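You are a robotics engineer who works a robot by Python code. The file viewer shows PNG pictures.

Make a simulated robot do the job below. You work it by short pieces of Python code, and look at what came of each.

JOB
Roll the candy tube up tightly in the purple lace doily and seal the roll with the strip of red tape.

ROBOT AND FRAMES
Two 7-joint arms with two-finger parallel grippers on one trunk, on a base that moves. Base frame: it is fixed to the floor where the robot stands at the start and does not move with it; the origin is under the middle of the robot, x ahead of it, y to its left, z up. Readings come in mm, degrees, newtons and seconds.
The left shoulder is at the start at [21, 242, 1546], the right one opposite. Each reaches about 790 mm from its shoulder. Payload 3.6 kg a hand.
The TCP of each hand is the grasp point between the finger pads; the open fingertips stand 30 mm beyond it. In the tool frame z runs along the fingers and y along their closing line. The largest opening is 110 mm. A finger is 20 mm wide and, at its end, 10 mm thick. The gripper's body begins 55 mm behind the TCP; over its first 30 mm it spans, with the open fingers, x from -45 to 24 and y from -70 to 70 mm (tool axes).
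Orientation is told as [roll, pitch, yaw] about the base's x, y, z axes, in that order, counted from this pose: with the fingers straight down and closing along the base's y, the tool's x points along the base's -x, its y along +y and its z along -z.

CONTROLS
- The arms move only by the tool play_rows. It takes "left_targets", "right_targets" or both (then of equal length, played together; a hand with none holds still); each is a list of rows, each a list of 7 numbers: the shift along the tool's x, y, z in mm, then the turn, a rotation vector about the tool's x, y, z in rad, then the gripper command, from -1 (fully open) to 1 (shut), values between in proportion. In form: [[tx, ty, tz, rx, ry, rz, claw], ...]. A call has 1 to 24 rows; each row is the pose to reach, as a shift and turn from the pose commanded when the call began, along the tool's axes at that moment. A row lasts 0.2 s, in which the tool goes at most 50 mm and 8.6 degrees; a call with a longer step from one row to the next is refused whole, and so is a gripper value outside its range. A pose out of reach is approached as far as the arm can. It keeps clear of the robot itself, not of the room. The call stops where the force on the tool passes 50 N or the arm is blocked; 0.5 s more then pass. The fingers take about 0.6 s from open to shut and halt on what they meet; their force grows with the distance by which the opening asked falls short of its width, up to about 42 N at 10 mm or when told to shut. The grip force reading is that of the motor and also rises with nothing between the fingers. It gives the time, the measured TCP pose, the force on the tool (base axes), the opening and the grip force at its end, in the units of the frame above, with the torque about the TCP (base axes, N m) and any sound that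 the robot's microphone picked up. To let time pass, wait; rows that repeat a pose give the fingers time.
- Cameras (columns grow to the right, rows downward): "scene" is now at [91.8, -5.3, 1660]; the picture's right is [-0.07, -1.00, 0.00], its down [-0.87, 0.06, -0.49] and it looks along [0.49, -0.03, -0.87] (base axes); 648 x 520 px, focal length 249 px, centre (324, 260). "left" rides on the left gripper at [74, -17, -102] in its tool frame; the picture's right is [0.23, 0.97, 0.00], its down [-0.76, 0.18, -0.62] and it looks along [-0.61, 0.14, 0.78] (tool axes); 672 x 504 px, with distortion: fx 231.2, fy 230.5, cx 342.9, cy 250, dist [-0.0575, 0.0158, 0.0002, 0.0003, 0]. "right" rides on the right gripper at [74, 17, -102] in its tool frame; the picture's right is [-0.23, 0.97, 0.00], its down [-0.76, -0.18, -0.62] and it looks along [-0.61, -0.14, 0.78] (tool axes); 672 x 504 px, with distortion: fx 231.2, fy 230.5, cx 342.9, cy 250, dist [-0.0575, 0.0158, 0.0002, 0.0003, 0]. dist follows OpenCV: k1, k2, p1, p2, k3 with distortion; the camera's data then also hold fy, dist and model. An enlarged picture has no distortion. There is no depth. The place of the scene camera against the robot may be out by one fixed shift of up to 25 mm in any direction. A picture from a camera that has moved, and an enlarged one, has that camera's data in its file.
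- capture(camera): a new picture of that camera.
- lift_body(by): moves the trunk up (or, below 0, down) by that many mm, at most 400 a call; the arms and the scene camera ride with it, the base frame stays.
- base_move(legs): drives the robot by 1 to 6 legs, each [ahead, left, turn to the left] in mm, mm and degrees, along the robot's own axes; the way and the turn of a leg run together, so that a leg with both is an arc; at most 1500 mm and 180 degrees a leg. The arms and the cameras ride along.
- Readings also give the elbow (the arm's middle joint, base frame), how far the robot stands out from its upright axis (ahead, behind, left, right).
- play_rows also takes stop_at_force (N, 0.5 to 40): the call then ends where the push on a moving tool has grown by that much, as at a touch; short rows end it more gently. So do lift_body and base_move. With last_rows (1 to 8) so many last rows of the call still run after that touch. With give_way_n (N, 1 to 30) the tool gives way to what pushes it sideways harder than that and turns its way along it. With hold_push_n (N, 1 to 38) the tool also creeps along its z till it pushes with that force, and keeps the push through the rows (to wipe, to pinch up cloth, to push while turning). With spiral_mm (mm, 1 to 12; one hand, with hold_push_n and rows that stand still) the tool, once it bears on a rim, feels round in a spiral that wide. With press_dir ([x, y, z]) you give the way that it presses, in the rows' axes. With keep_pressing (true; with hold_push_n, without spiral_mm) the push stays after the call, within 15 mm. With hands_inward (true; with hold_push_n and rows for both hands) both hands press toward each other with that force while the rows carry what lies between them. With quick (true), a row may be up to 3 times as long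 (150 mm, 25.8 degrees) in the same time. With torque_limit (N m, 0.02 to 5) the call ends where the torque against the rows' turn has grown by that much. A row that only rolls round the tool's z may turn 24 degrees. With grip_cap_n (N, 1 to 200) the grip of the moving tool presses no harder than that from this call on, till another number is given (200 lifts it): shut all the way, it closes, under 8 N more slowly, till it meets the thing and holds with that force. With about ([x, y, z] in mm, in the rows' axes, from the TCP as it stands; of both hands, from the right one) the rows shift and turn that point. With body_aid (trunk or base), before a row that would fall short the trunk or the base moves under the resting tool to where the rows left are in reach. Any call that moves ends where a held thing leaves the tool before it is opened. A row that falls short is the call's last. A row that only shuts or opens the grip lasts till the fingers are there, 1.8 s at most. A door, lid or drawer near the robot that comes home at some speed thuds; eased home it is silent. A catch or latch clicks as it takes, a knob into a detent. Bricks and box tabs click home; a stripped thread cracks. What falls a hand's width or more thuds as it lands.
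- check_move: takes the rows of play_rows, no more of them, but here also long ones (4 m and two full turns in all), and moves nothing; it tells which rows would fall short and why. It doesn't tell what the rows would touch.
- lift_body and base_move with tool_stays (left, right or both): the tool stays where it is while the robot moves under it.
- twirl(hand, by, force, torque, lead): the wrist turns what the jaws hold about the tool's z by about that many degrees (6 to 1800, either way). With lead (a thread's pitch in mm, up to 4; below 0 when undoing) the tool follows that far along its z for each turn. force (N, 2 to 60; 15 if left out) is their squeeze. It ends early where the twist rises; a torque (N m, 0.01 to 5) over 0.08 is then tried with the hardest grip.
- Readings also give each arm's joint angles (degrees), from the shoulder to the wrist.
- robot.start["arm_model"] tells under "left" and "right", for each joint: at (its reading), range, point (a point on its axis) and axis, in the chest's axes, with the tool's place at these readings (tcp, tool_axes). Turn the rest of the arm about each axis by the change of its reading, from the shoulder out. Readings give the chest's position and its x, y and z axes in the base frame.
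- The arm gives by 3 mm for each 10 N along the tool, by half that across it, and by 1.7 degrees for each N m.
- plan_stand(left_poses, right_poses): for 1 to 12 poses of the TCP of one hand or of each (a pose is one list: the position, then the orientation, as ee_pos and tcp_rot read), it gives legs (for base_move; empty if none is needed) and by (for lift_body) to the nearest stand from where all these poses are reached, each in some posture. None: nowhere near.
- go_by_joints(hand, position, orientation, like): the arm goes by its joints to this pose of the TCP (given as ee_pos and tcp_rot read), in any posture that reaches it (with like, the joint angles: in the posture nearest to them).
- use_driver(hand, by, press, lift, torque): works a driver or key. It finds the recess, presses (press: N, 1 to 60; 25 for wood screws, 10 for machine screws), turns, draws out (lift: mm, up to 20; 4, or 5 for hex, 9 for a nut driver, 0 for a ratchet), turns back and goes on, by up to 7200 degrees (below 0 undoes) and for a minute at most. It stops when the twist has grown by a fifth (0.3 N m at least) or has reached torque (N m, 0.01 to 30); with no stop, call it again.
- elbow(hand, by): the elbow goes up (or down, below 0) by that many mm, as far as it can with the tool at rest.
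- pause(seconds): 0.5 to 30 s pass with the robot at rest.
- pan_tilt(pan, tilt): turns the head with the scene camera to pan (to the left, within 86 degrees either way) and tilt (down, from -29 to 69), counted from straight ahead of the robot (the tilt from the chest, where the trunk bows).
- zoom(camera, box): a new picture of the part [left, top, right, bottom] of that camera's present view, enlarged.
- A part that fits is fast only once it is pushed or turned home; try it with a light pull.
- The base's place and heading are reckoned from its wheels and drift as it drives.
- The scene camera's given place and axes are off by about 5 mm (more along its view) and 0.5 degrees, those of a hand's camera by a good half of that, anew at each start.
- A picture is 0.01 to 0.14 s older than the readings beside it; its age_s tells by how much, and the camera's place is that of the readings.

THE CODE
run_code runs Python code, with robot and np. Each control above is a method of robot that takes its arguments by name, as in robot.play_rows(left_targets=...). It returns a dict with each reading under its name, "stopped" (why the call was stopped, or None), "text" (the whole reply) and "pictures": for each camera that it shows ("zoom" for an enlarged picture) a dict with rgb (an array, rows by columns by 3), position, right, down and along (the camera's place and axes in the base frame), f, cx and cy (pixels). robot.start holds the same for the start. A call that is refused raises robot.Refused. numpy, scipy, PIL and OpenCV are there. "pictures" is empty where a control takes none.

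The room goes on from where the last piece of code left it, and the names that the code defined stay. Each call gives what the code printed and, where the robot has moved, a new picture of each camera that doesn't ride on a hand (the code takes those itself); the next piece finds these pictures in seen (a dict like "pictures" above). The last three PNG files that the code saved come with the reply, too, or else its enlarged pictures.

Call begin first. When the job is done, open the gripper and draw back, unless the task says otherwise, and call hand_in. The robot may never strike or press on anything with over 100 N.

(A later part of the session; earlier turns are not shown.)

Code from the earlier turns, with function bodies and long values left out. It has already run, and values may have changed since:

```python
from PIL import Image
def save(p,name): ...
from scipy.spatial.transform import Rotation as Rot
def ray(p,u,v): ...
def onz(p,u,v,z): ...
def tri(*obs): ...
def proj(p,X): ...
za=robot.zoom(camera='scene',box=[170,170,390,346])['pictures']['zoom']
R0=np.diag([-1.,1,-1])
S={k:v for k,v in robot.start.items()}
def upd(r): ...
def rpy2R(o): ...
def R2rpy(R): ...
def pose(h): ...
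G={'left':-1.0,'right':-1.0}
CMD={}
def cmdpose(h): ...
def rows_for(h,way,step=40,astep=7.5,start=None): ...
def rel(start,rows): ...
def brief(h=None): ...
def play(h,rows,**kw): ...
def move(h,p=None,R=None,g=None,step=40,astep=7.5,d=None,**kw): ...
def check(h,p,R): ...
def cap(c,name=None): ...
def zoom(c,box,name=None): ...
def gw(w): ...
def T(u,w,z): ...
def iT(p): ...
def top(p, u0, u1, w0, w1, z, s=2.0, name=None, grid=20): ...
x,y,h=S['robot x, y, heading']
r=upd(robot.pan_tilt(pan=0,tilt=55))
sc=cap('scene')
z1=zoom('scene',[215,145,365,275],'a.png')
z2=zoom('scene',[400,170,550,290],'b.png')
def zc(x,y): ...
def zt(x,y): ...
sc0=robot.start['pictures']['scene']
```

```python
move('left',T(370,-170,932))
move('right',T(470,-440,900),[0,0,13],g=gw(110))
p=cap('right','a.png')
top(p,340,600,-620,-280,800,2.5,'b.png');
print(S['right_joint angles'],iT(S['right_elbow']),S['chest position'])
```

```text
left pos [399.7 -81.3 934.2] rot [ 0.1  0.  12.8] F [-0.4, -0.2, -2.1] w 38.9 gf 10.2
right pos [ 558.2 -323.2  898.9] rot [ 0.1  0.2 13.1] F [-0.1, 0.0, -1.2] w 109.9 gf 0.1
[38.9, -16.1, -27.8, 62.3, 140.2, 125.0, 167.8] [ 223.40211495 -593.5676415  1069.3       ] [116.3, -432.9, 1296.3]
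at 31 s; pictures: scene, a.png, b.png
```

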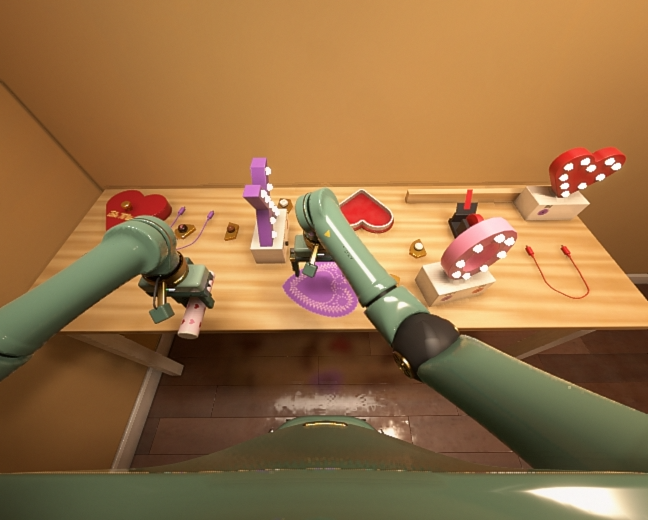

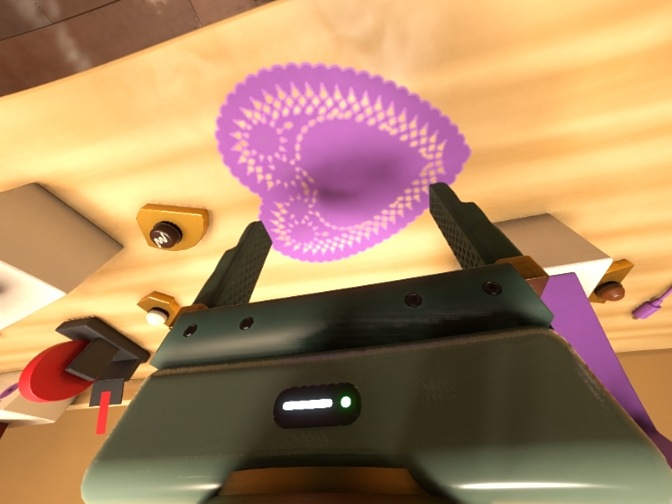

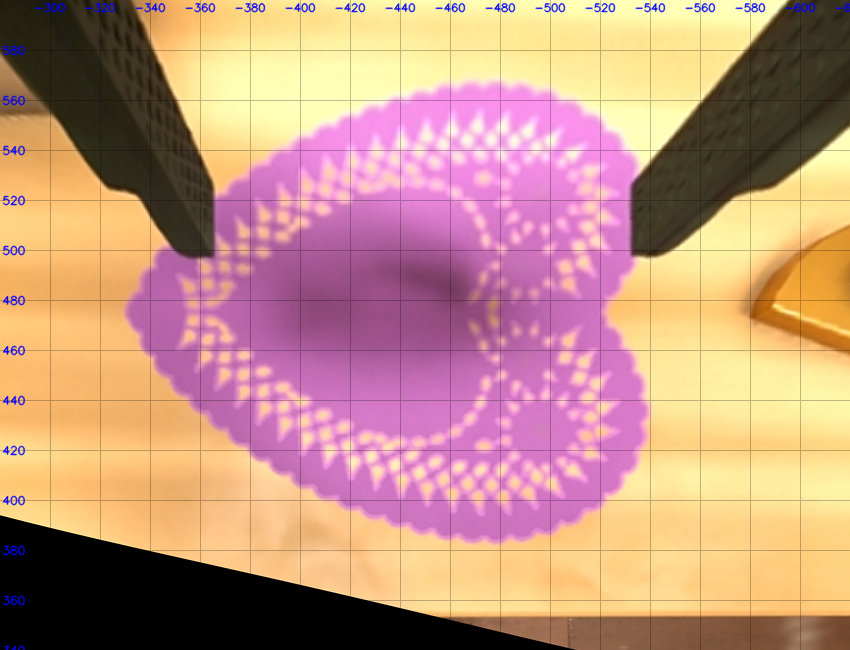

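```python
r=upd(robot.elbow(hand='right',by=60)); print(S['right_joint angles'],iT(S['right_elbow']))
move('right',T(475,-358,845),[0,0,13],g=gw(30))
r=move('right',T(475,-358,822),step=2,stop_at_force=3)
print(iT(S['right_ee_pos']),S['right_joint angles'])
zoom('right',[240,100,440,250],'a.png');
zoom('scene',[270,245,370,325],'b.png');
```

```text
[38.8, -16.0, -27.8, 62.5, 140.3, 124.9, 167.9] [ 223.40211495 -593.5676415  1069.3       ]
off by 88.5
time_s: 32.9
left_ee_pos: [399.6, -81.1, 934.2]
left_tcp_rot: [0.1, 0.0, 12.8]
left_force: [0.1, -0.3, -1.4]
left_wrist_torque: [-0.01, 0.02, 0.0]
left_grip_width: 38.9
left_grip_force: 10.2
left_joint angles: [28.7, 49.6, -40.8, 114.3, 93.9, -119.6, 85.7]
left_elbow: [141.4, 51.3, 1109.4]
right_ee_pos: [556.6, -314.8, 893.5]
right_tcp_rot: [0.1, -0.1, 13.2]
right_force: [-0.1, -0.7, 0.6]
right_wrist_torque: [-0.02, 0.02, 0.02]
right_grip_width: 29.3
right_grip_force: 0.0
right_joint angles: [39.7, -16.9, -28.9, 59.5, 142.5, 121.7, 171.0]
right_elbow: [353.7, -519.7, 1071.5]
right hand out of 
right pos [ 556.6 -314.8  893.5] rot [ 0.1 -0.1 13.2] F [-0.1, -0.7, 0.6] w 29.3 gf 0.0
off by 42.0
time_s: 34.1
left_ee_pos: [399.6, -81.1, 934.1]
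left_tcp_rot: [0.1, 0.0, 12.8]
left_force: [-0.3, 0.7, -1.2]
left_wrist_torque: [0.02, -0.03, -0.01]
left_grip_width: 38.9
left_grip_force: 9.9
left_joint angles: [28.6, 49.5, -40.8, 114.2, 93.8, -119.5, 85.6]
left_elbow: [141.4, 51.3, 1109.4]
right_ee_pos: [554.9, -310.6, 890.1]
right_tcp_rot: [0.1, -0.1, 13.2]
right_force: [0.1, 0.3, 0.4]
right_wrist_torque: [0.02, 0.02, -0.03]
right_grip_width: 29.3
right_grip_force: 0.0
right_joint angles: [40.2, -16.7, -30.1, 58.4, 144.5, 120.4, 172.6]
right_elbow: [355.1, -521.0, 1071.9]
right hand out of r
right pos [ 554.9 -310.6  890.1] rot [ 0.1 -0.1 13.2] F [0.1, 0.3, 0.4] w 29.3 gf 0.0
[ 470.80815147 -427.46468218  890.1       ] [40.2, -16.7, -30.1, 58.4, 144.5, 120.4, 172.6]
at 34 s; pictures: scene, a.png, b.png
```

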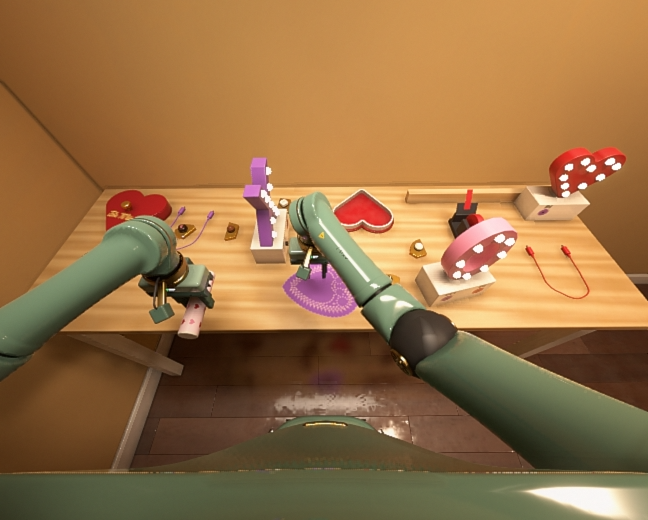

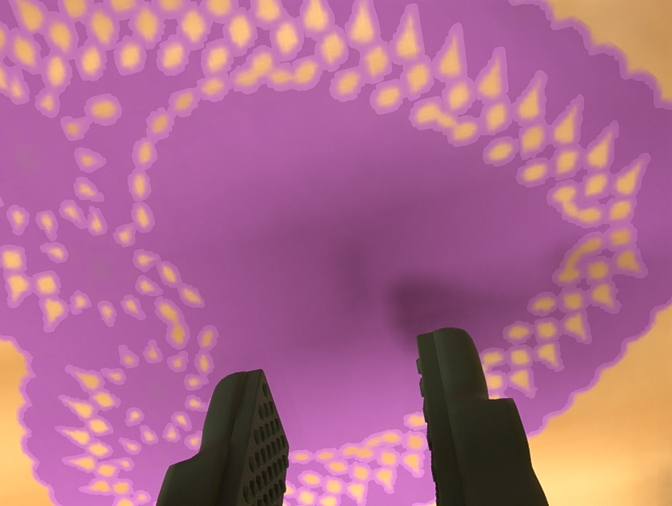

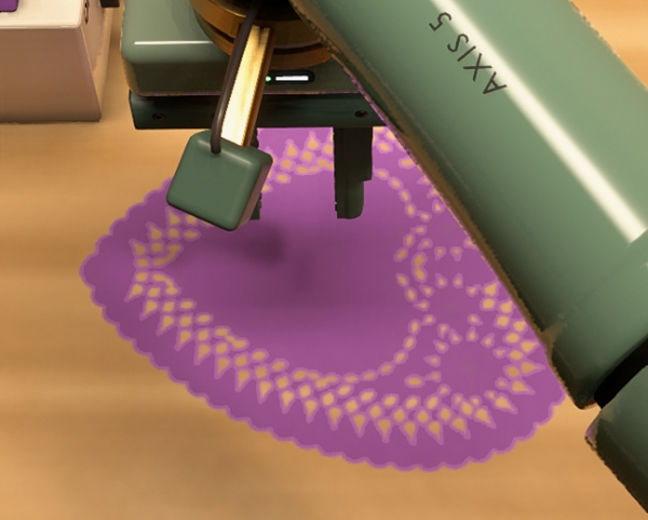

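```python
from scipy.optimize import least_squares
AM=robot.start['arm_model']
def chest():
    return np.array(S['chest position'],float),np.array(S['chest axes'],float).T
def fk(h,q,ch=None,full=False):
    m=AM[h];Rm=np.eye(3);t=np.zeros(3);pts=[]
    for i in range(7):
        a=np.array(m['axis'][i]);a=a/np.linalg.norm(a);p=np.array(m['point'][i])
        pts.append(Rm@p+t)
        Ri=Rot.from_rotvec(a*np.radians(q[i]-m['at'][i])).as_matrix()
        t=t+Rm@(p-Ri@p);Rm=Rm@Ri
    c,Rc=ch if ch is not None else chest()
    P=Rc@(Rm@np.array(m['tcp'])+t)+c;R=Rc@Rm@np.array(m['tool_axes']).T
    if full: return P,R,[Rc@x+c for x in pts]
    return P,R
for h in('left','right'):
    P,R,pts=fk(h,S[h+'_joint angles'],full=True);print(P.round(1),R2rpy(R).round(1),S[h+'_ee_pos'],pts[3].round(),S[h+'_elbow'])
def ik(h,P,R,q0,ch=None,wreg=0.02,margin=3):
    rg=np.array(AM[h]['range']);lo,hi=rg[:,0]+margin,rg[:,1]-margin
    q0=np.clip(np.array(q0,float),lo+1e-3,hi-1e-3)
    def f(q):
        p,r=fk(h,q,ch);return np.r_[p-P,200*Rot.from_matrix(R.T@r).as_rotvec(),wreg*(q-q0)]
    s=least_squares(f,q0,bounds=(lo,hi),max_nfev=60)
    return s.x,np.linalg.norm(s.fun[:6])
def iks(h,P,R,n=14,ch=None,seed=0):
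    rng=np.random.default_rng(seed);rg=np.array(AM[h]['range']);out=[]
    for k in range(n):
        q0=np.r_[30,rng.uniform(5,50),rng.uniform(-50,50),80,rng.uniform(-150,150),rng.choice([-110,110]),rng.uniform(-150,150)]
        q,e=ik(h,P,R,q0,ch)
        if e<2: out.append(q)
    out.sort(key=lambda q:(np.sign(q[5]),q[1]))
    return out
import time;t0=time.time()
for q in iks('right',T(475,-400,835),rpy2R([0,0,13])): print(q.round(0),iT(fk('right',q,full=True)[2][3]).round())
print(time.time()-t0)
```

```text
[398.3 -81.4 932.9] [ 0.1 -0.1 12.8] [399.6, -81.1, 934.1] [ 142.   52. 1106.] [141.4, 51.3, 1109.4]
[ 554.8 -310.3  890.4] [ 0.1 -0.1 13.2] [554.9, -310.6, 890.1] [ 355. -520. 1071.] [355.1, -521.0, 1071.9]
[ 49. -20. -40.  33.  44. -95.  67.] [ 252. -566. 1106.]
[ 49. -20. -40.  33.  44. -95.  67.] [ 252. -566. 1106.]
[ 49. -20. -40.  33.  44. -95.  67.] [ 252. -566. 1106.]
[ 49. -20. -40.  33.  44. -95.  67.] [ 252. -566. 1106.]
[  71.  -16. -118.   33. -104.   71. -147.] [ 298. -581. 1167.]
[  58.  -14.  -77.   33. -153.   86. -157.] [ 278. -586. 1128.]
[  65.  -14.  -99.   33. -127.   78. -150.] [ 291. -587. 1148.]
1.1621501445770264
at 34 s; pictures: none, as the robot has not moved
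```

```python
def RT(roll,pitch=0,yaw=0):
    return Rot.from_euler('z',13,degrees=True).as_matrix()@Rot.from_euler('x',roll,degrees=True).as_matrix()@Rot.from_euler('y',pitch,degrees=True).as_matrix()@Rot.from_euler('z',yaw,degrees=True).as_matrix()@R0
c,Rc=chest(); print(iT(c),Rc.round(3))
for dz,du in[(-80,10),(-140,20),(-80,50)]:
    ch=(c+T(du,0,dz),Rc)
    for h in('right','left'):
      for br in(-1,1):
        print('--',dz,du,h,br)
        for roll in(-60,-30,0,30,60):
            R=RT(roll);P=T(475,-440,820)-R[:,2]*15
            sgn=1
            q0=[30,25,-20,80,50,-120,60] if br<0 else [30,25,-20,80,-150,110,-150]
            best=None
            for q0 in ([[30,25,-20,80,50,-120,60],[30,25,-20,80,110,-80,100],[30,25,-20,80,-10,-80,30]] if br<0 else [[30,25,-20,80,-120,110,-120],[30,25,-20,80,120,110,120]]):
                q,e=ik(h,P,R,q0,ch)
                if np.sign(q[5])==br and (best is None or e<best[1]-.5): best=(q,e)
            if best: print(roll,best[0].round(0),round(best[1],1))
```

```text
[  15.72068334 -446.68488906 1295.        ] [[ 0.974 -0.217  0.066]
 [ 0.217  0.976  0.015]
 [-0.068 -0.     0.998]]
-- -80 10 right -1
-60 [  61.  -20.  -90.   40.   95. -153.  121.] 66.7
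-30 [  67.  -20.  -89.   34.   93. -123.  100.] 4.6
0 [  40.  -13.  -33.   67.   57. -130.   83.] 0.0
30 [  31.   -5.  -22.   78.   70. -112.   64.] 0.0
60 [  26.   -6.   -6.   70.   88. -103.   38.] 0.0
-- -80 10 right 1
-60 [ 60. -20. -87.  40. 140. 156. 169.] 66.7
-30 [  70.  -20.  -97.   34. -161.  120. -162.] 4.8
0 [  62.    3.  -76.   67. -158.  106. -153.] 0.0
30 [  45.   13.  -54.   78. -145.   88. -162.] 0.0
60 [  49.   26.  -71.   77.  -90.   48. -169.] 20.1
-- -80 10 left -1
-60 [  25.   -4.   -5.   72.   90. -104.   39.] 0.0
-30 [  30.   -3.  -21.   80.   72. -114.   64.] 0.0
0 [  37.  -13.  -28.   71.   55. -134.   82.] 0.0
30 [  55.  -20.  -56.   38.   64. -138.   99.] 0.1
60 [  61.  -20.  -90.   37.   95. -154.  121.] 55.5
-- -80 10 left 1
-60 [  47.   29.  -69.   79.  -90.   48. -169.] 21.2
-30 [  44.   16.  -53.   80. -145.   88. -162.] 0.0
0 [  61.    6.  -75.   71. -158.  107. -153.] 0.0
30 [  70.  -17.  -98.   38. -161.  121. -161.] 0.0
60 [ 60. -20. -88.  37. 141. 155. 169.] 55.5
-- -140 20 right -1
-60 [  73.  -20. -103.   45.  126. -161.  135.] 52.5
-30 [  61.  -18.  -64.   49.   97. -161.  124.] 0.1
0 [  45.   -9.  -39.   77.   82. -149.  105.] 0.0
30 [  34.   -3.  -25.   88.   81. -124.   79.] 0.0
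60 [  25.   -2.  -11.   84.   94. -107.   53.] 0.0
-- -140 20 right 1
-60 [  72.  -20. -101.   44.  160.  161.  169.] 52.8
-30 [  79.  -15. -100.   49. -156.  130. -161.] 0.0
0 [  68.    6.  -77.   77. -155.  114. -151.] 0.0
30 [  49.   16.  -54.   88. -145.   95. -157.] 0.0
60 [  49.   28.  -65.   84.  -91.   55. -169.] 1.5
-- -140 20 left -1
-60 [  25.    0.  -10.   85.   97. -108.   53.] 0.0
-30 [  33.    1.  -25.   90.   84. -124.   80.] 0.0
0 [  43.   -7.  -37.   80.   84. -153.  107.] 0.0
30 [  65.  -11.  -75.   55.  108. -157.  128.] 0.0
60 [  73.  -20. -106.   43.  129. -161.  135.] 40.6
-- -140 20 left 1
-60 [  48.   31.  -64.   86.  -91.   55. -169.] 2.9
-30 [  48.   19.  -53.   90. -145.   96. -157.] 0.0
0 [  67.   10.  -77.   80. -155.  115. -151.] 0.0
30 [  79.  -11. -101.   55. -155.  130. -158.] 0.0
60 [  72.  -20. -102.   42.  161.  161.  169.] 41.2
-- -80 50 right -1
-60 [  61.  -20.  -96.   43.  111. -161.  135.] 53.2
-30 [  47.  -20.  -54.   50.   70. -153.  113.] 0.0
0 [  32.  -13.  -33.   79.   59. -140.   90.] 0.1
30 [  25.   -3.  -25.   88.   72. -115.   70.] 0.0
60 [  18.   -4.   -9.   81.   90. -103.   42.] 0.0
-- -80 50 right 1
-60 [ 59. -20. -93.  43. 143. 161. 169.] 53.6
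-30 [  70.  -15. -100.   50. -161.  126. -155.] 0.0
0 [  60.    7.  -78.   79. -160.  109. -147.] 0.0
30 [  41.   16.  -55.   89. -148.   89. -156.] 0.0
60 [  45.   29.  -70.   84.  -90.   46. -169.] 9.3
-- -80 50 left -1
-60 [  18.   -2.   -8.   83.   92. -104.   43.] 0.0
-30 [  24.    0.  -24.   91.   74. -116.   70.] 0.0
0 [  29.  -13.  -29.   82.   58. -143.   89.] 0.0
30 [  41.  -20.  -44.   56.   61. -159.  111.] 0.0
60 [  62.  -20.  -98.   41.  114. -161.  135.] 41.6
-- -80 50 left 1
-60 [  44.   32.  -69.   86.  -90.   46. -169.] 10.8
-30 [  40.   19.  -53.   91. -148.   89. -157.] 0.0
0 [  59.   10.  -77.   82. -160.  110. -147.] 0.0
30 [  71.  -11. -101.   56. -160.  126. -153.] 0.0
60 [ 60. -20. -94.  40. 145. 161. 169.] 42.1
at 34 s; pictures: none, as the robot has not moved
```

```python
CMD.clear()
move('right',T(400,-560,930),RT(0))
r=upd(robot.lift_body(by=200)); CMD.clear(); brief()
P=T(380,-600,1130)
q,e=ik('right',P,RT(0),[25,5,-15,95,65,-135,70]); print(q.round(),e,S['right_joint angles'])
q0=np.array(S['right_joint angles'])
for a in np.linspace(0,1,7): print(iT(fk('right',q0+(q-q0)*a)[0]).round())
```

```text
right pos [ 514.7 -454.6  929.5] rot [ 0.2 -0.3 13.1] F [0.0, 0.1, 0.6] w 29.3 gf 0.1
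left pos [ 399.7  -82.3 1131.3] rot [ 0.1  0.  12.8] F [-0.6, 0.4, -1.5] w 38.9 gf 10.4
right pos [ 516.  -456.2 1129.1] rot [ 0.1 -0.1 12.8] F [0.0, -0.3, 0.4] w 29.3 gf 0.0
[  23.   14.  -31.  104.   91. -154.  101.] 0.023609674162890462 [25.2, 4.7, -29.6, 96.2, 132.5, 153.8, 148.2]
[ 399. -561. 1129.]
[ 528. -631. 1197.]
[ 582. -596. 1333.]
[ 532. -484. 1400.]
[ 435. -404. 1333.]
[ 372. -448. 1198.]
[ 380. -600. 1130.]
at 38 s; pictures: scene
```

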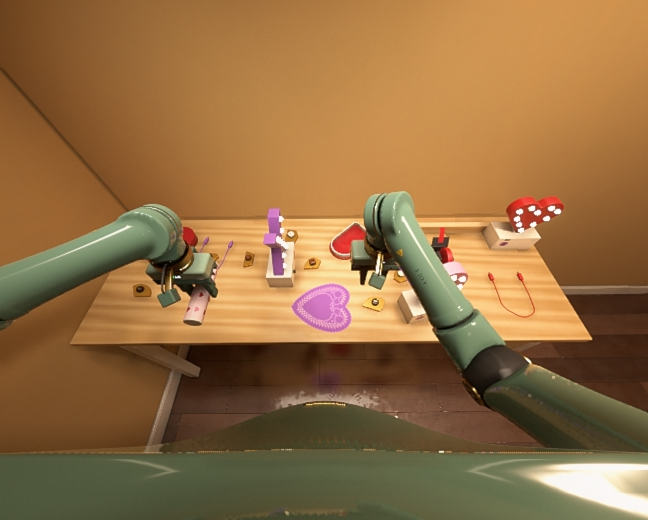

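```python
P=T(420,-600,1130)
q,e=ik('right',P,RT(0,-20),[25,15,-25,95,70,-120,70]); print(q.round(),e, R2rpy(RT(0,-20)), RT(0,-20)[:,2])
try:
    r=upd(robot.go_by_joints(hand='right',position=[float(x) for x in P],orientation=[float(x) for x in R2rpy(RT(0,-20))],like=[float(x) for x in q]))
    print(r['stopped']);CMD.clear();brief();print(S['right_joint angles'])
except robot.Refused as ex: print(ex)
```

```text
[  19.   16.  -32.  108.   55. -121.   77.] 0.003992171436814096 [ 7.9513867e-16 -2.0000000e+01  1.3000000e+01] [ 0.33325419  0.07693779 -0.93969262]
None
left pos [ 399.4  -82.2 1131.8] rot [ 0.1  0.  12.8] F [0.3, 0.2, -1.6] w 38.9 gf 9.9
right pos [ 544.8 -490.  1130.6] rot [ -0.1 -19.9  12.9] F [0.0, 0.6, 0.1] w 29.3 gf 0.1
[19.2, 15.7, -32.1, 107.7, 54.5, -121.4, 76.5]
at 44 s; pictures: scene
```

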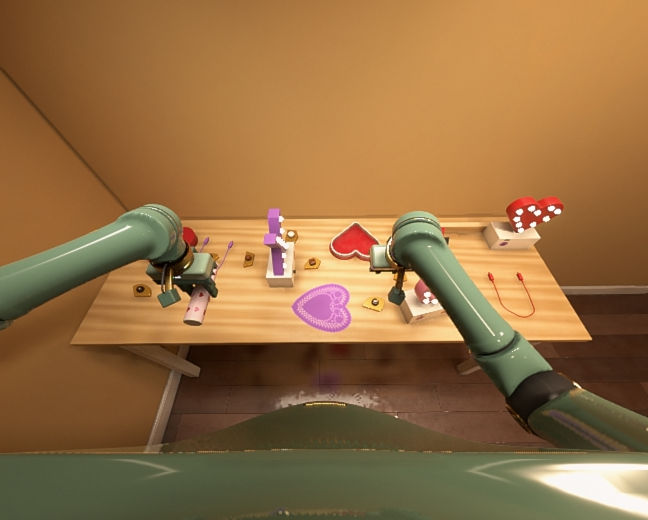

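```python
move('right',T(430,-500,1130),RT(0,-10))
r=upd(robot.lift_body(by=-250)); CMD.clear(); brief()
r=upd(robot.lift_body(by=-30,tool_stays='both')); CMD.clear(); brief()
r=upd(robot.base_move(legs=[[25,0,0]])); CMD.clear(); print(r['stopped'])
print(iT(S['chest position']),S['left_joint angles'],S['right_joint angles'],iT(S['right_elbow']),iT(S['left_elbow']))
move('right',T(470,-440,890),RT(0),g=gw(110))
p=cap('right','a.png')
top(p,340,600,-620,-280,800,2.5,'b.png');
```

```text
right pos [ 530.8 -390.3 1132. ] rot [-0.2 -9.8 13.1] F [0.0, 0.9, 0.3] w 29.3 gf 0.1
left pos [397.7 -82.6 881.7] rot [ 0.2  0.  12.8] F [0.5, 0.4, -0.7] w 38.9 gf 10.0
right pos [ 531.2 -390.7  880.3] rot [-0.2 -9.9 13.1] F [-0.9, -0.2, -0.3] w 29.3 gf 0.2
left pos [398.  -82.3 881.6] rot [ 0.1  0.  12.9] F [0.5, 0.0, -1.4] w 38.9 gf 10.1
right pos [ 530.8 -391.2  879.7] rot [-0.2 -9.9 13.1] F [0.3, -0.8, 0.6] w 29.3 gf 0.1
None
[  58.74372745 -447.48343487 1216.5       ] [54.2, 61.9, -68.2, 121.3, 97.2, -103.4, 89.2] [25.6, -8.7, -28.8, 103.2, 61.2, -153.6, 92.6] [ 201.01766927 -630.06773179  930.9       ] [ 218.26108997   52.7540198  1107.9       ]
right pos [ 555.6 -325.   889.2] rot [ 0.2  0.1 13. ] F [0.7, 0.2, -0.6] w 109.9 gf 0.1
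at 53 s; pictures: scene, a.png, b.png
```

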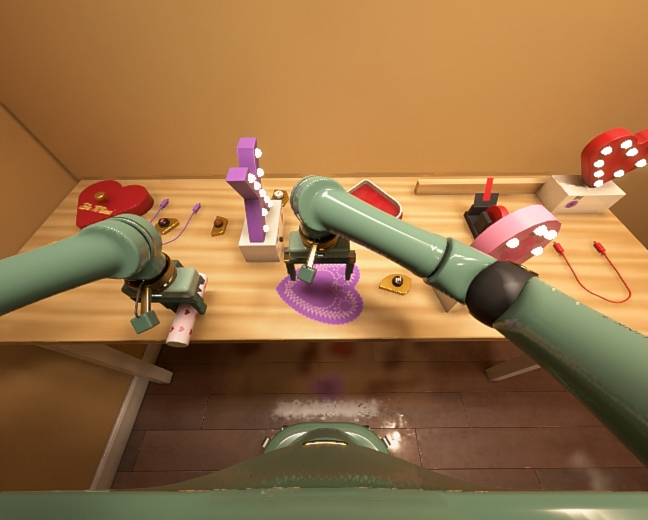

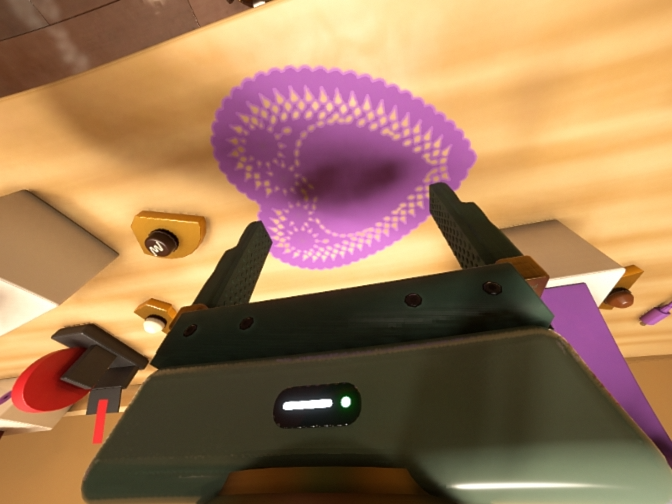

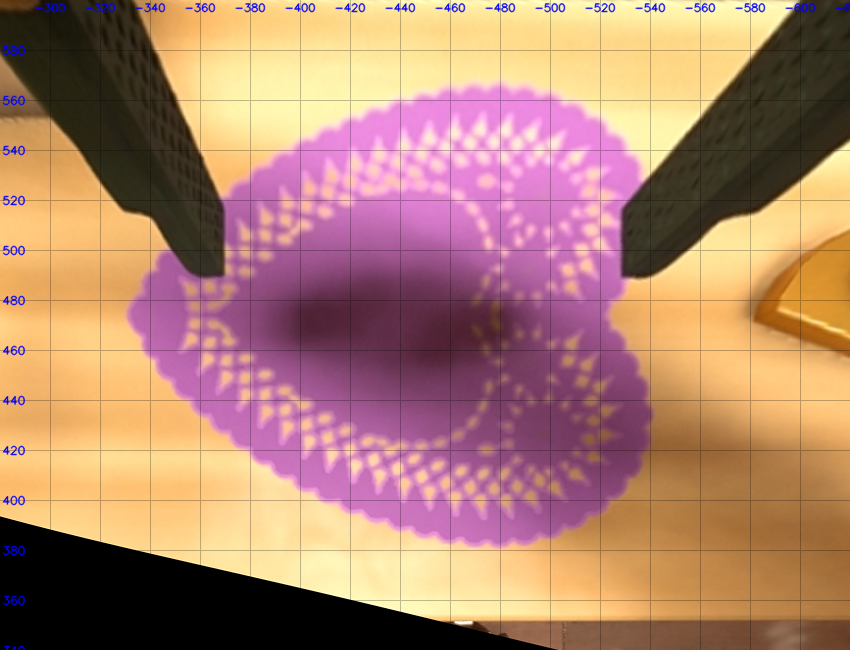

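```python
def st(h):
    print(h,'T',iT(S[h+'_ee_pos']).round(1),'rot',S[h+'_tcp_rot'],'F',iT(S[h+'_force']).round(1),'w',S[h+'_grip_width'],'gf',S[h+'_grip_force'],'q',np.round(S[h+'_joint angles']),'elb',iT(S[h+'_elbow']).round())
def brief(h=None):
    for k in ([h] if h else ['left','right']): st(k)
brief()
move('right',T(474,-358,842),RT(0),g=gw(30))
r=move('right',T(474,-358,824),step=1.5,stop_at_force=3)
zoom('right',[240,100,440,250],'a.png');
zoom('scene',[265,245,375,333],'b.png');
```

```text
left T [ 395.6 -170.7  881.7] rot [0.2, 0.0, 12.8] F [-0.2  0.  -1. ] w 38.9 gf 10.6 q [  54.   62.  -68.  121.   97. -103.   89.] elb [ 218.   53. 1108.]
right T [ 468.3 -441.7  889.2] rot [0.2, 0.1, 13.0] F [ 0.7  0.  -0.6] w 109.9 gf 0.1 q [  59.    5.  -65.   85.   96. -129.  113.] elb [ 334. -693. 1032.]
right T [ 472.5 -361.3  843.1] rot [-0.2, -0.1, 13.0] F [0.2 0.1 0.6] w 30.0 gf 0.0 q [  58.  -11.  -67.   62.   81. -116.  101.] elb [ 318. -608. 1033.]
STOP stopped in row 10 (right hand): the force on the tool changed by as much as was asked; the commanded pose now lies on the row's line, as far along as the tool got
right T [ 474.8 -359.   829.2] rot [-0.1, -0.1, 12.8] F [-0.2  0.   0.8] w 30.0 gf 0.0 q [  58.  -12.  -68.   59.   78. -112.   98.] elb [ 318. -601. 1035.]
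at 56 s; pictures: scene, a.png, b.png
```

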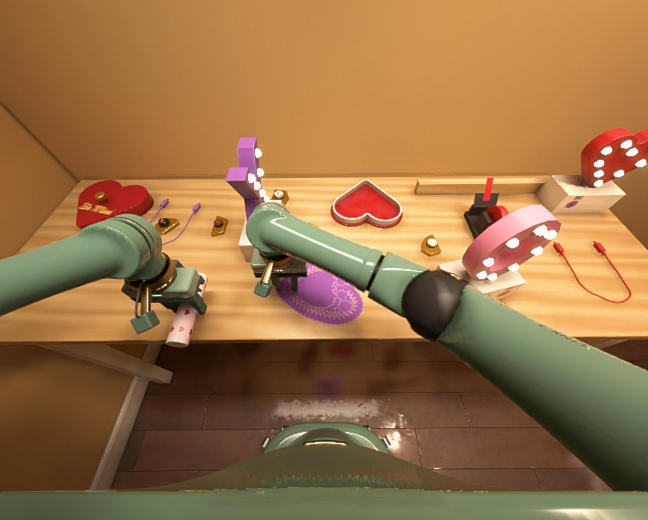

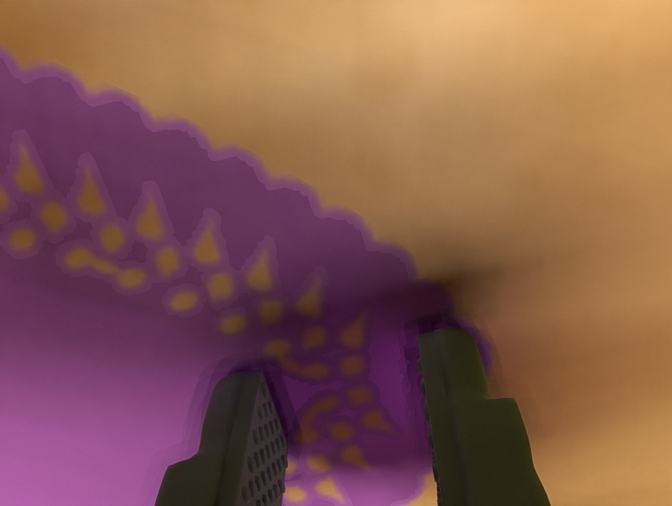

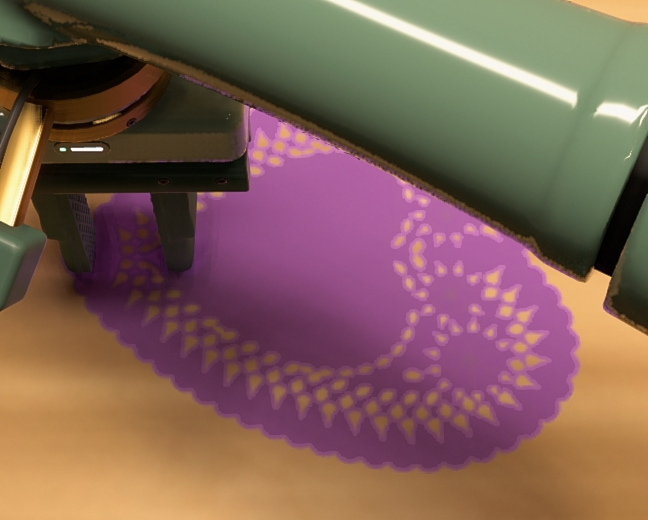

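```python
r=upd(robot.play_rows(right_targets=[[0,0,0,0,0,0,gw(30)]]*3+[[0,0,0,0,0,0,gw(x)] for x in (26,22,18,14,14)],hold_push_n=3,grip_cap_n=15)); CMD.clear(); G['right']=gw(14)
st('right'); print(r['stopped'])
zoom('right',[240,100,440,250],'a.png');
zoom('scene',[255,255,325,311],'b.png');
```

```text
right T [ 474.7 -359.8  831. ] rot [0.1, 0.2, 12.9] F [ 0.4 -0.2  3. ] w 13.4 gf 1.4 q [  58.  -12.  -68.   59.   79. -112.   98.] elb [ 318. -604. 1033.]
None
at 59 s; pictures: scene, a.png, b.png
```

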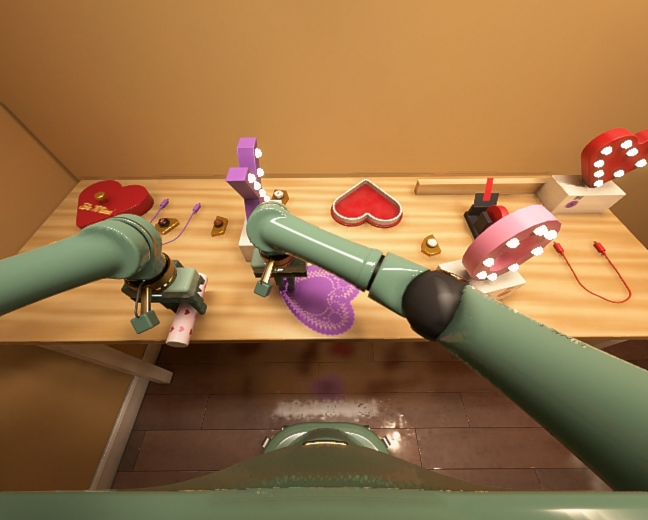

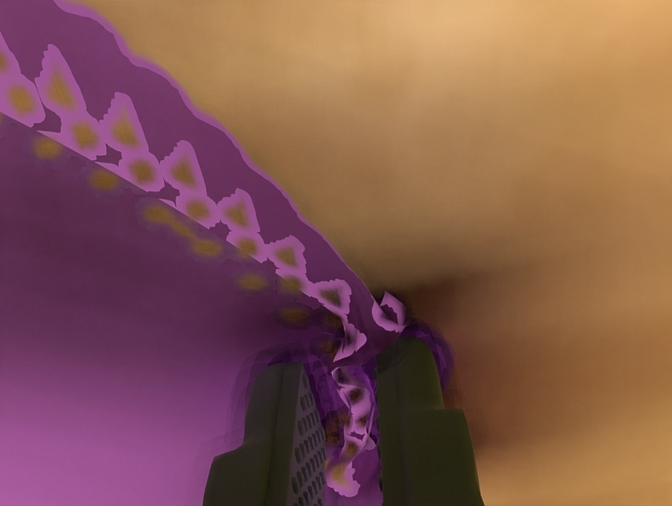

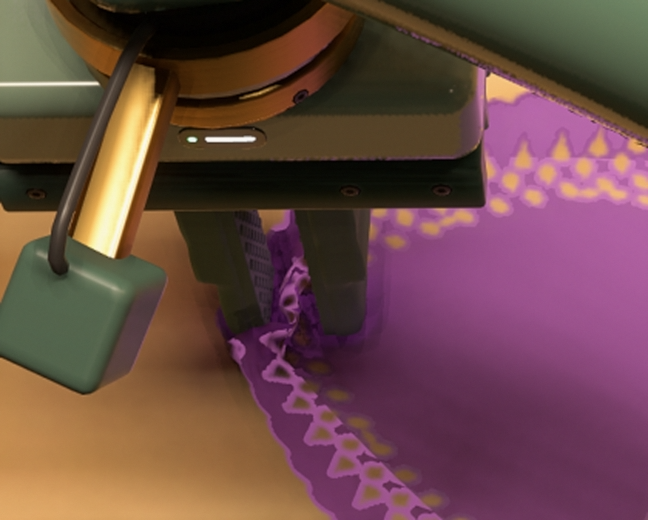

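```python
zoom('scene',[260,245,380,341],'b.png');
cap('right','a.png');
cap('left','c.png');
```

```text
at 59 s; pictures: b.png, a.png, c.png
```

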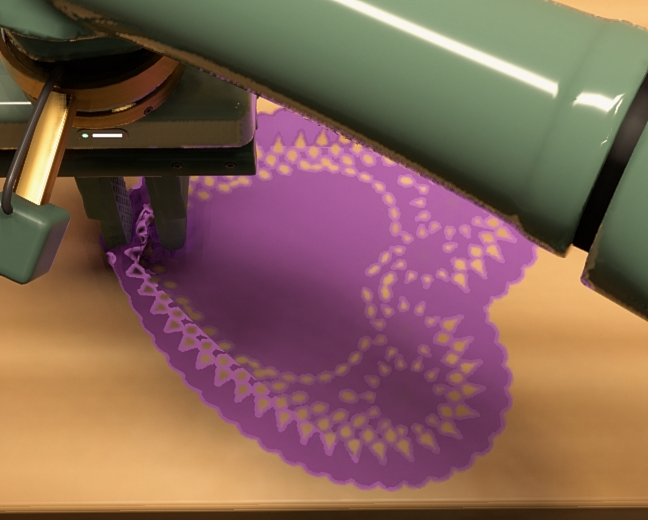

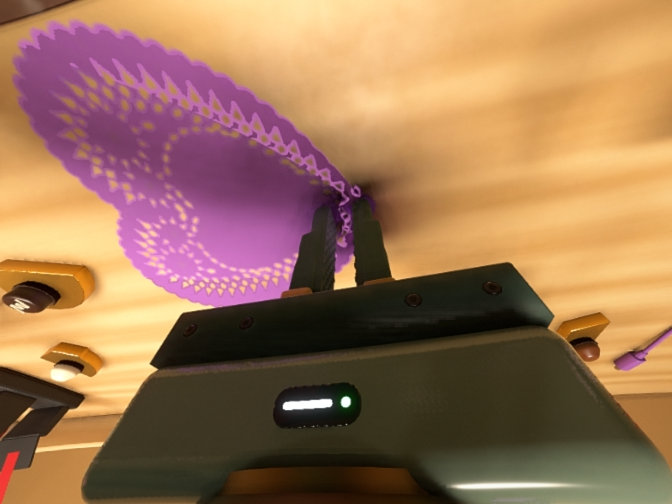

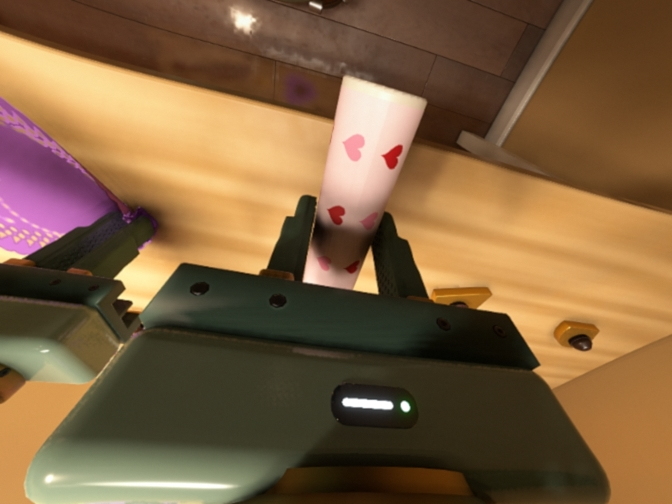

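```python
r=upd(robot.play_rows(right_targets=[[0,0,0,0,0,0,gw(x)] for x in (18,22,26,30,30)])); CMD.clear(); G['right']=gw(30)
st('right')
zoom('scene',[260,245,380,341],'c.png');
move('right',T(474,-360,860),RT(0),step=10)
move('right',T(460,-440,890),RT(0),g=gw(110))
p=cap('right','a.png')
top(p,340,600,-620,-280,800,2.5,'b.png');
```

```text
right T [ 474.5 -359.9  830.5] rot [0.0, -0.3, 13.0] F [0.3 0.5 2.6] w 30.4 gf 0.1 q [  58.  -12.  -68.   59.   78. -112.   98.] elb [ 319. -604. 1035.]
right T [ 473.7 -361.1  861.4] rot [0.0, 0.2, 12.9] F [-0.5 -0.3  1.3] w 30.4 gf 0.0 q [  59.  -10.  -66.   64.   84. -119.  103.] elb [ 323. -610. 1038.]
right T [ 458.1 -438.1  890.1] rot [0.0, 0.1, 12.8] F [ 0.3 -0.3 -0.1] w 109.4 gf 0.1 q [  58.    6.  -66.   88.   97. -131.  116.] elb [ 332. -696. 1029.]
at 67 s; pictures: scene, c.png, a.png, b.png
```

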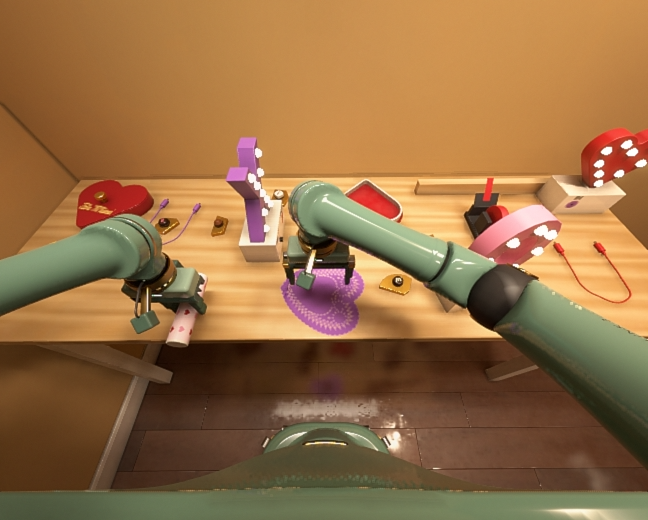

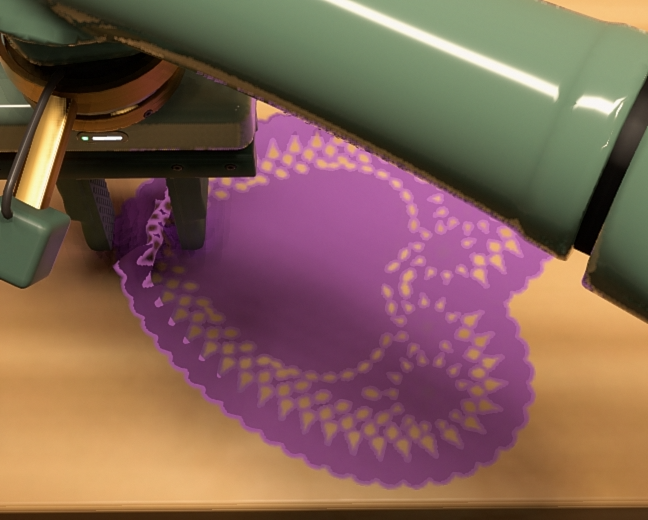

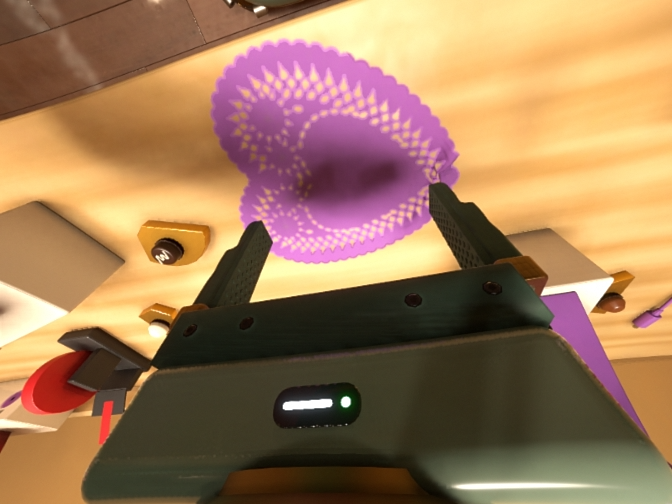

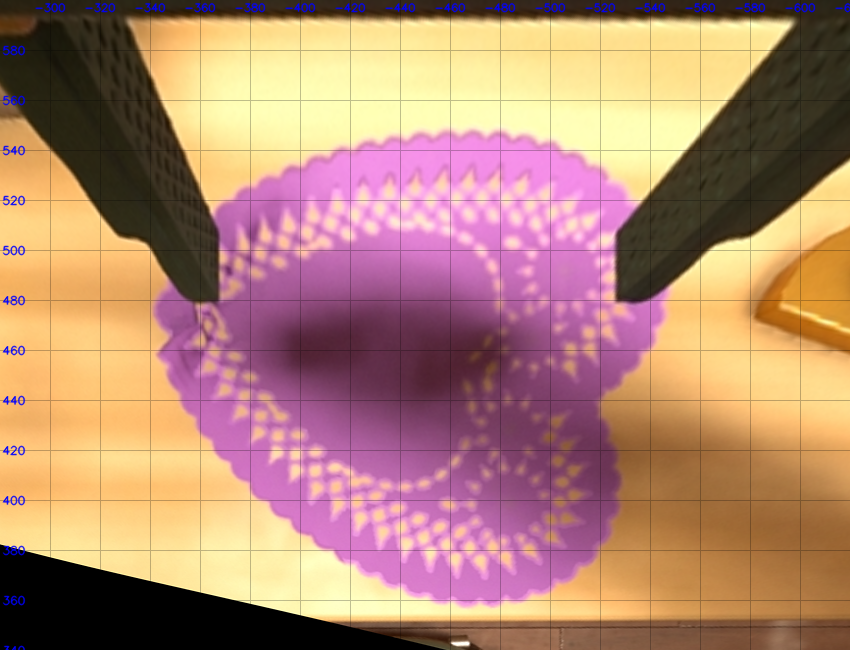

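```python
move('right',T(480,-400,875),RT(0),g=gw(110))
p=cap('right')
q=proj(p,T(475,-355,803))[0]; print(q)
zoom('right',[q[0]-75,q[1]-60,q[0]+55,q[1]+40],'a.png');
s=cap('scene'); q=proj(s,T(468,-360,803))[0]
zoom('scene',[q[0]-35,q[1]-30,q[0]+45,q[1]+34],'b.png');
s=cap('left'); q=proj(s,T(475,-360,803))[0]
zoom('left',[max(0,q[0]-70),q[1]-60,q[0]+60,q[1]+40],'c.png');
```

```text
right T [ 481.6 -400.8  875.5] rot [0.0, 0.2, 12.8] F [-0.5  0.1 -0.4] w 109.4 gf 0.0 q [  60.   -3.  -65.   73.   89. -124.  106.] elb [ 331. -646. 1036.]
[400.97347914 164.03779691]
at 68 s; pictures: scene, a.png, b.png, c.png
```

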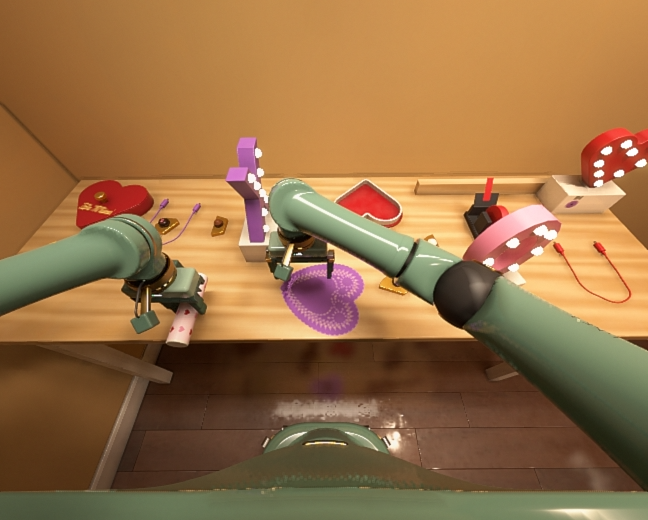

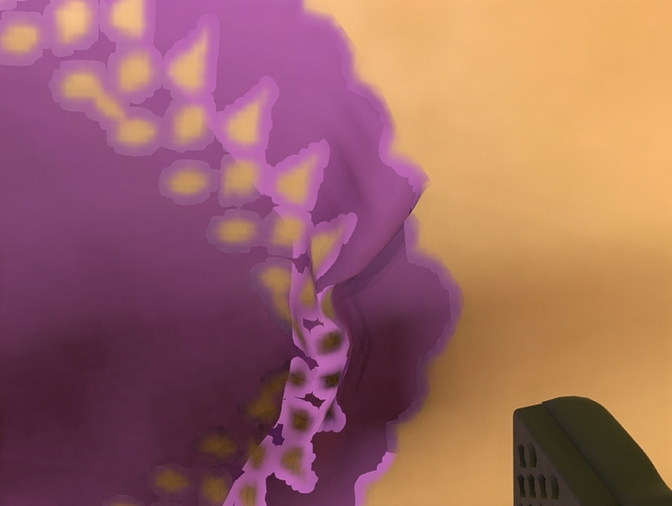

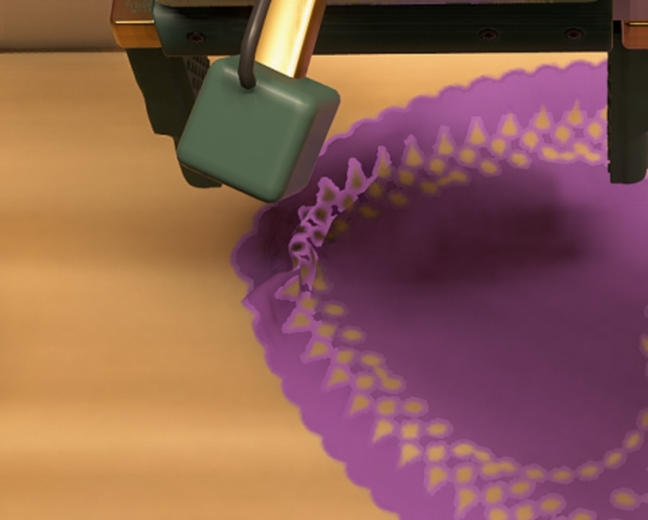

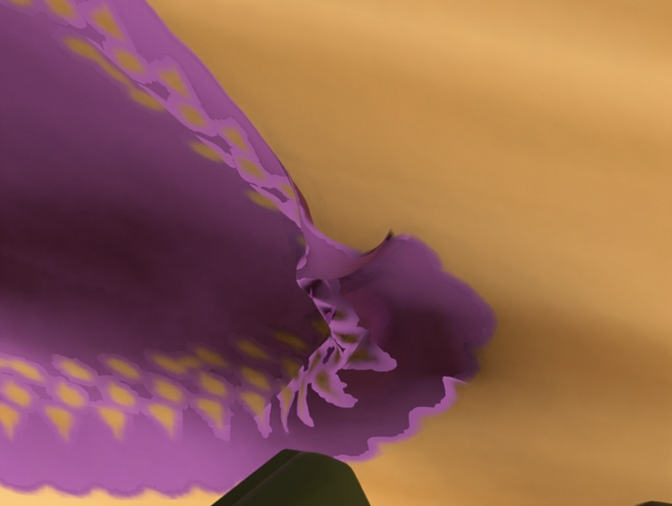

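```python
pA=cap('right')
top(pA,420,540,-420,-300,801,6,'a.png',grid=10)
pB=cap('left')
top(pB,420,540,-420,-300,801,6,'b.png',grid=10)
s=zoom('scene',[265,250,375,338])
top(s,330,580,-570,-310,801,3,'c.png');
```

```text
at 68 s; pictures: a.png, b.png, c.png
```

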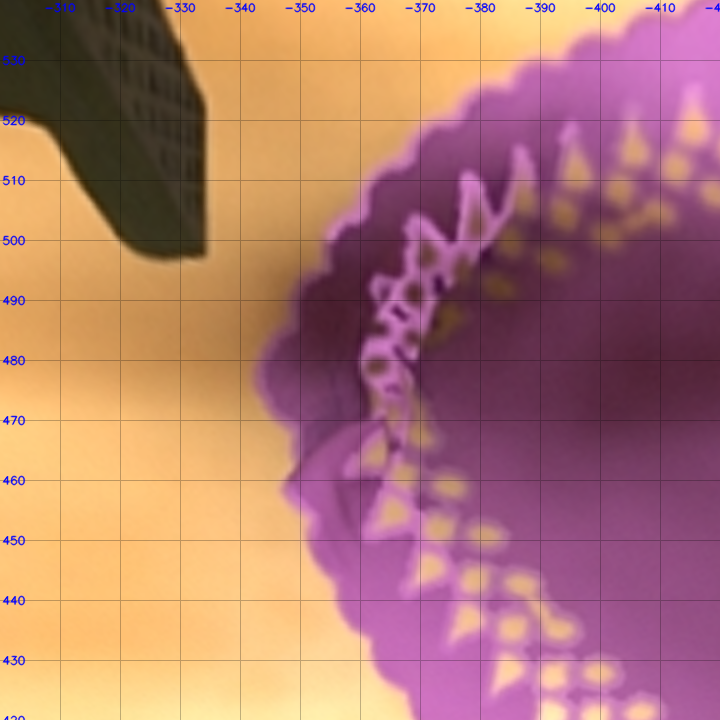

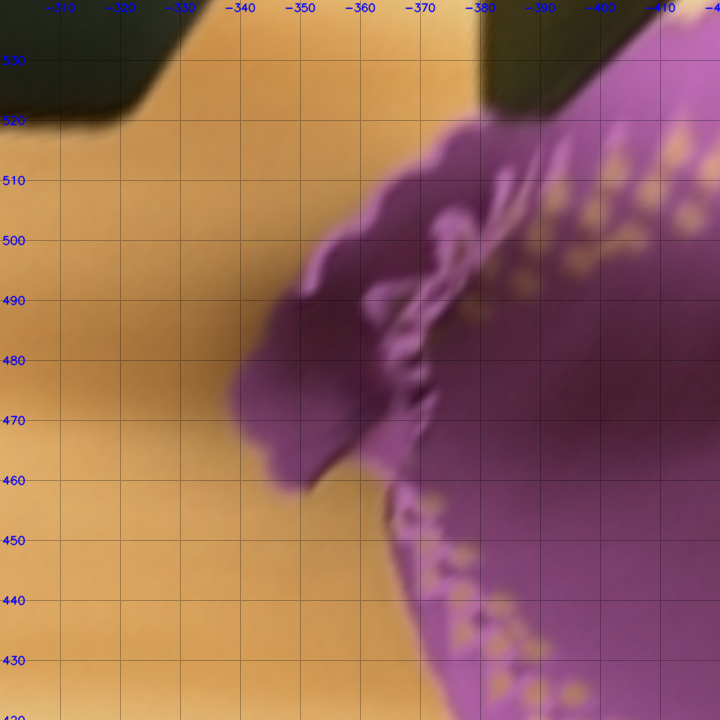

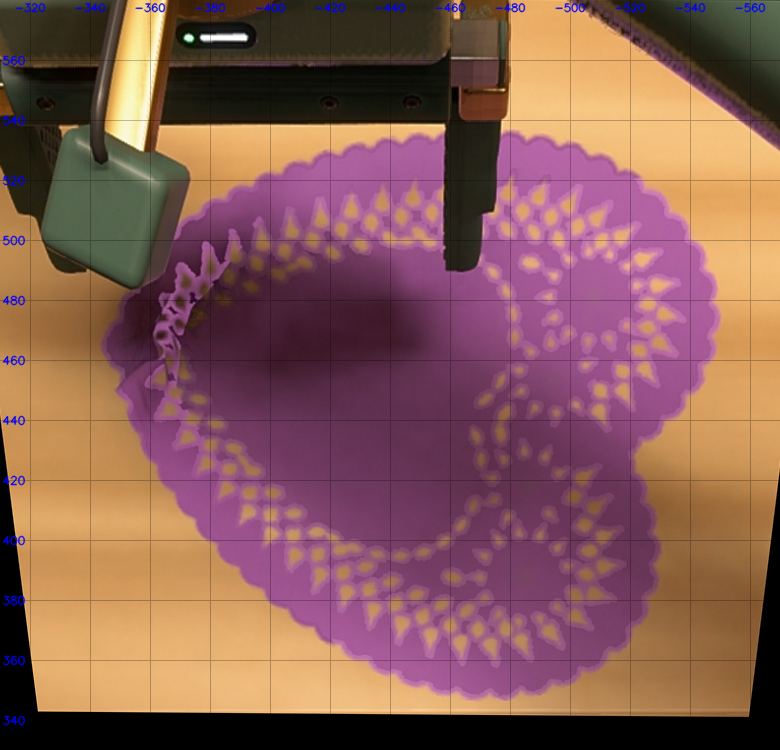

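```python
move('right',T(477,-366,845),RT(0,0,-8),g=gw(22))
r=move('right',T(477,-366,824),step=1.5,stop_at_force=3)
zoom('right',[240,100,440,250],'a.png');
r=upd(robot.play_rows(right_targets=[[0,0,0,0,0,0,gw(22)]]*4+[[0,0,0,0,0,0,gw(x)] for x in (26,29,32,35,35)],hold_push_n=7)); CMD.clear(); G['right']=gw(35)
st('right')
zoom('right',[240,100,440,250],'b.png');
zoom('scene',[260,245,380,341],'c.png');
```

```text
right T [ 476.4 -365.7  843.5] rot [0.1, 0.3, 5.0] F [-0.  -0.5 -0.9] w 97.5 gf 0.1 q [  58.  -10.  -66.   62.   81. -116.  108.] elb [ 320. -611. 1032.]
STOP stopped in row 11 (right hand): the force on the tool changed by as much as was asked; the commanded pose now lies on the row's line, as far along as the tool got
right T [ 476.7 -364.   830.4] rot [0.0, 0.5, 5.0] F [-0.  -0.9  0.2] w 56.2 gf 0.0 q [  58.  -11.  -66.   59.   79. -113.  105.] elb [ 319. -607. 1031.]
right T [ 477.4 -362.4  830.8] rot [-0.2, -0.1, 5.1] F [1.6 1.  5.9] w 34.8 gf 0.1 q [  58.  -11.  -67.   59.   78. -113.  105.] elb [ 317. -606. 1032.]
at 75 s; pictures: scene, a.png, b.png, c.png
```

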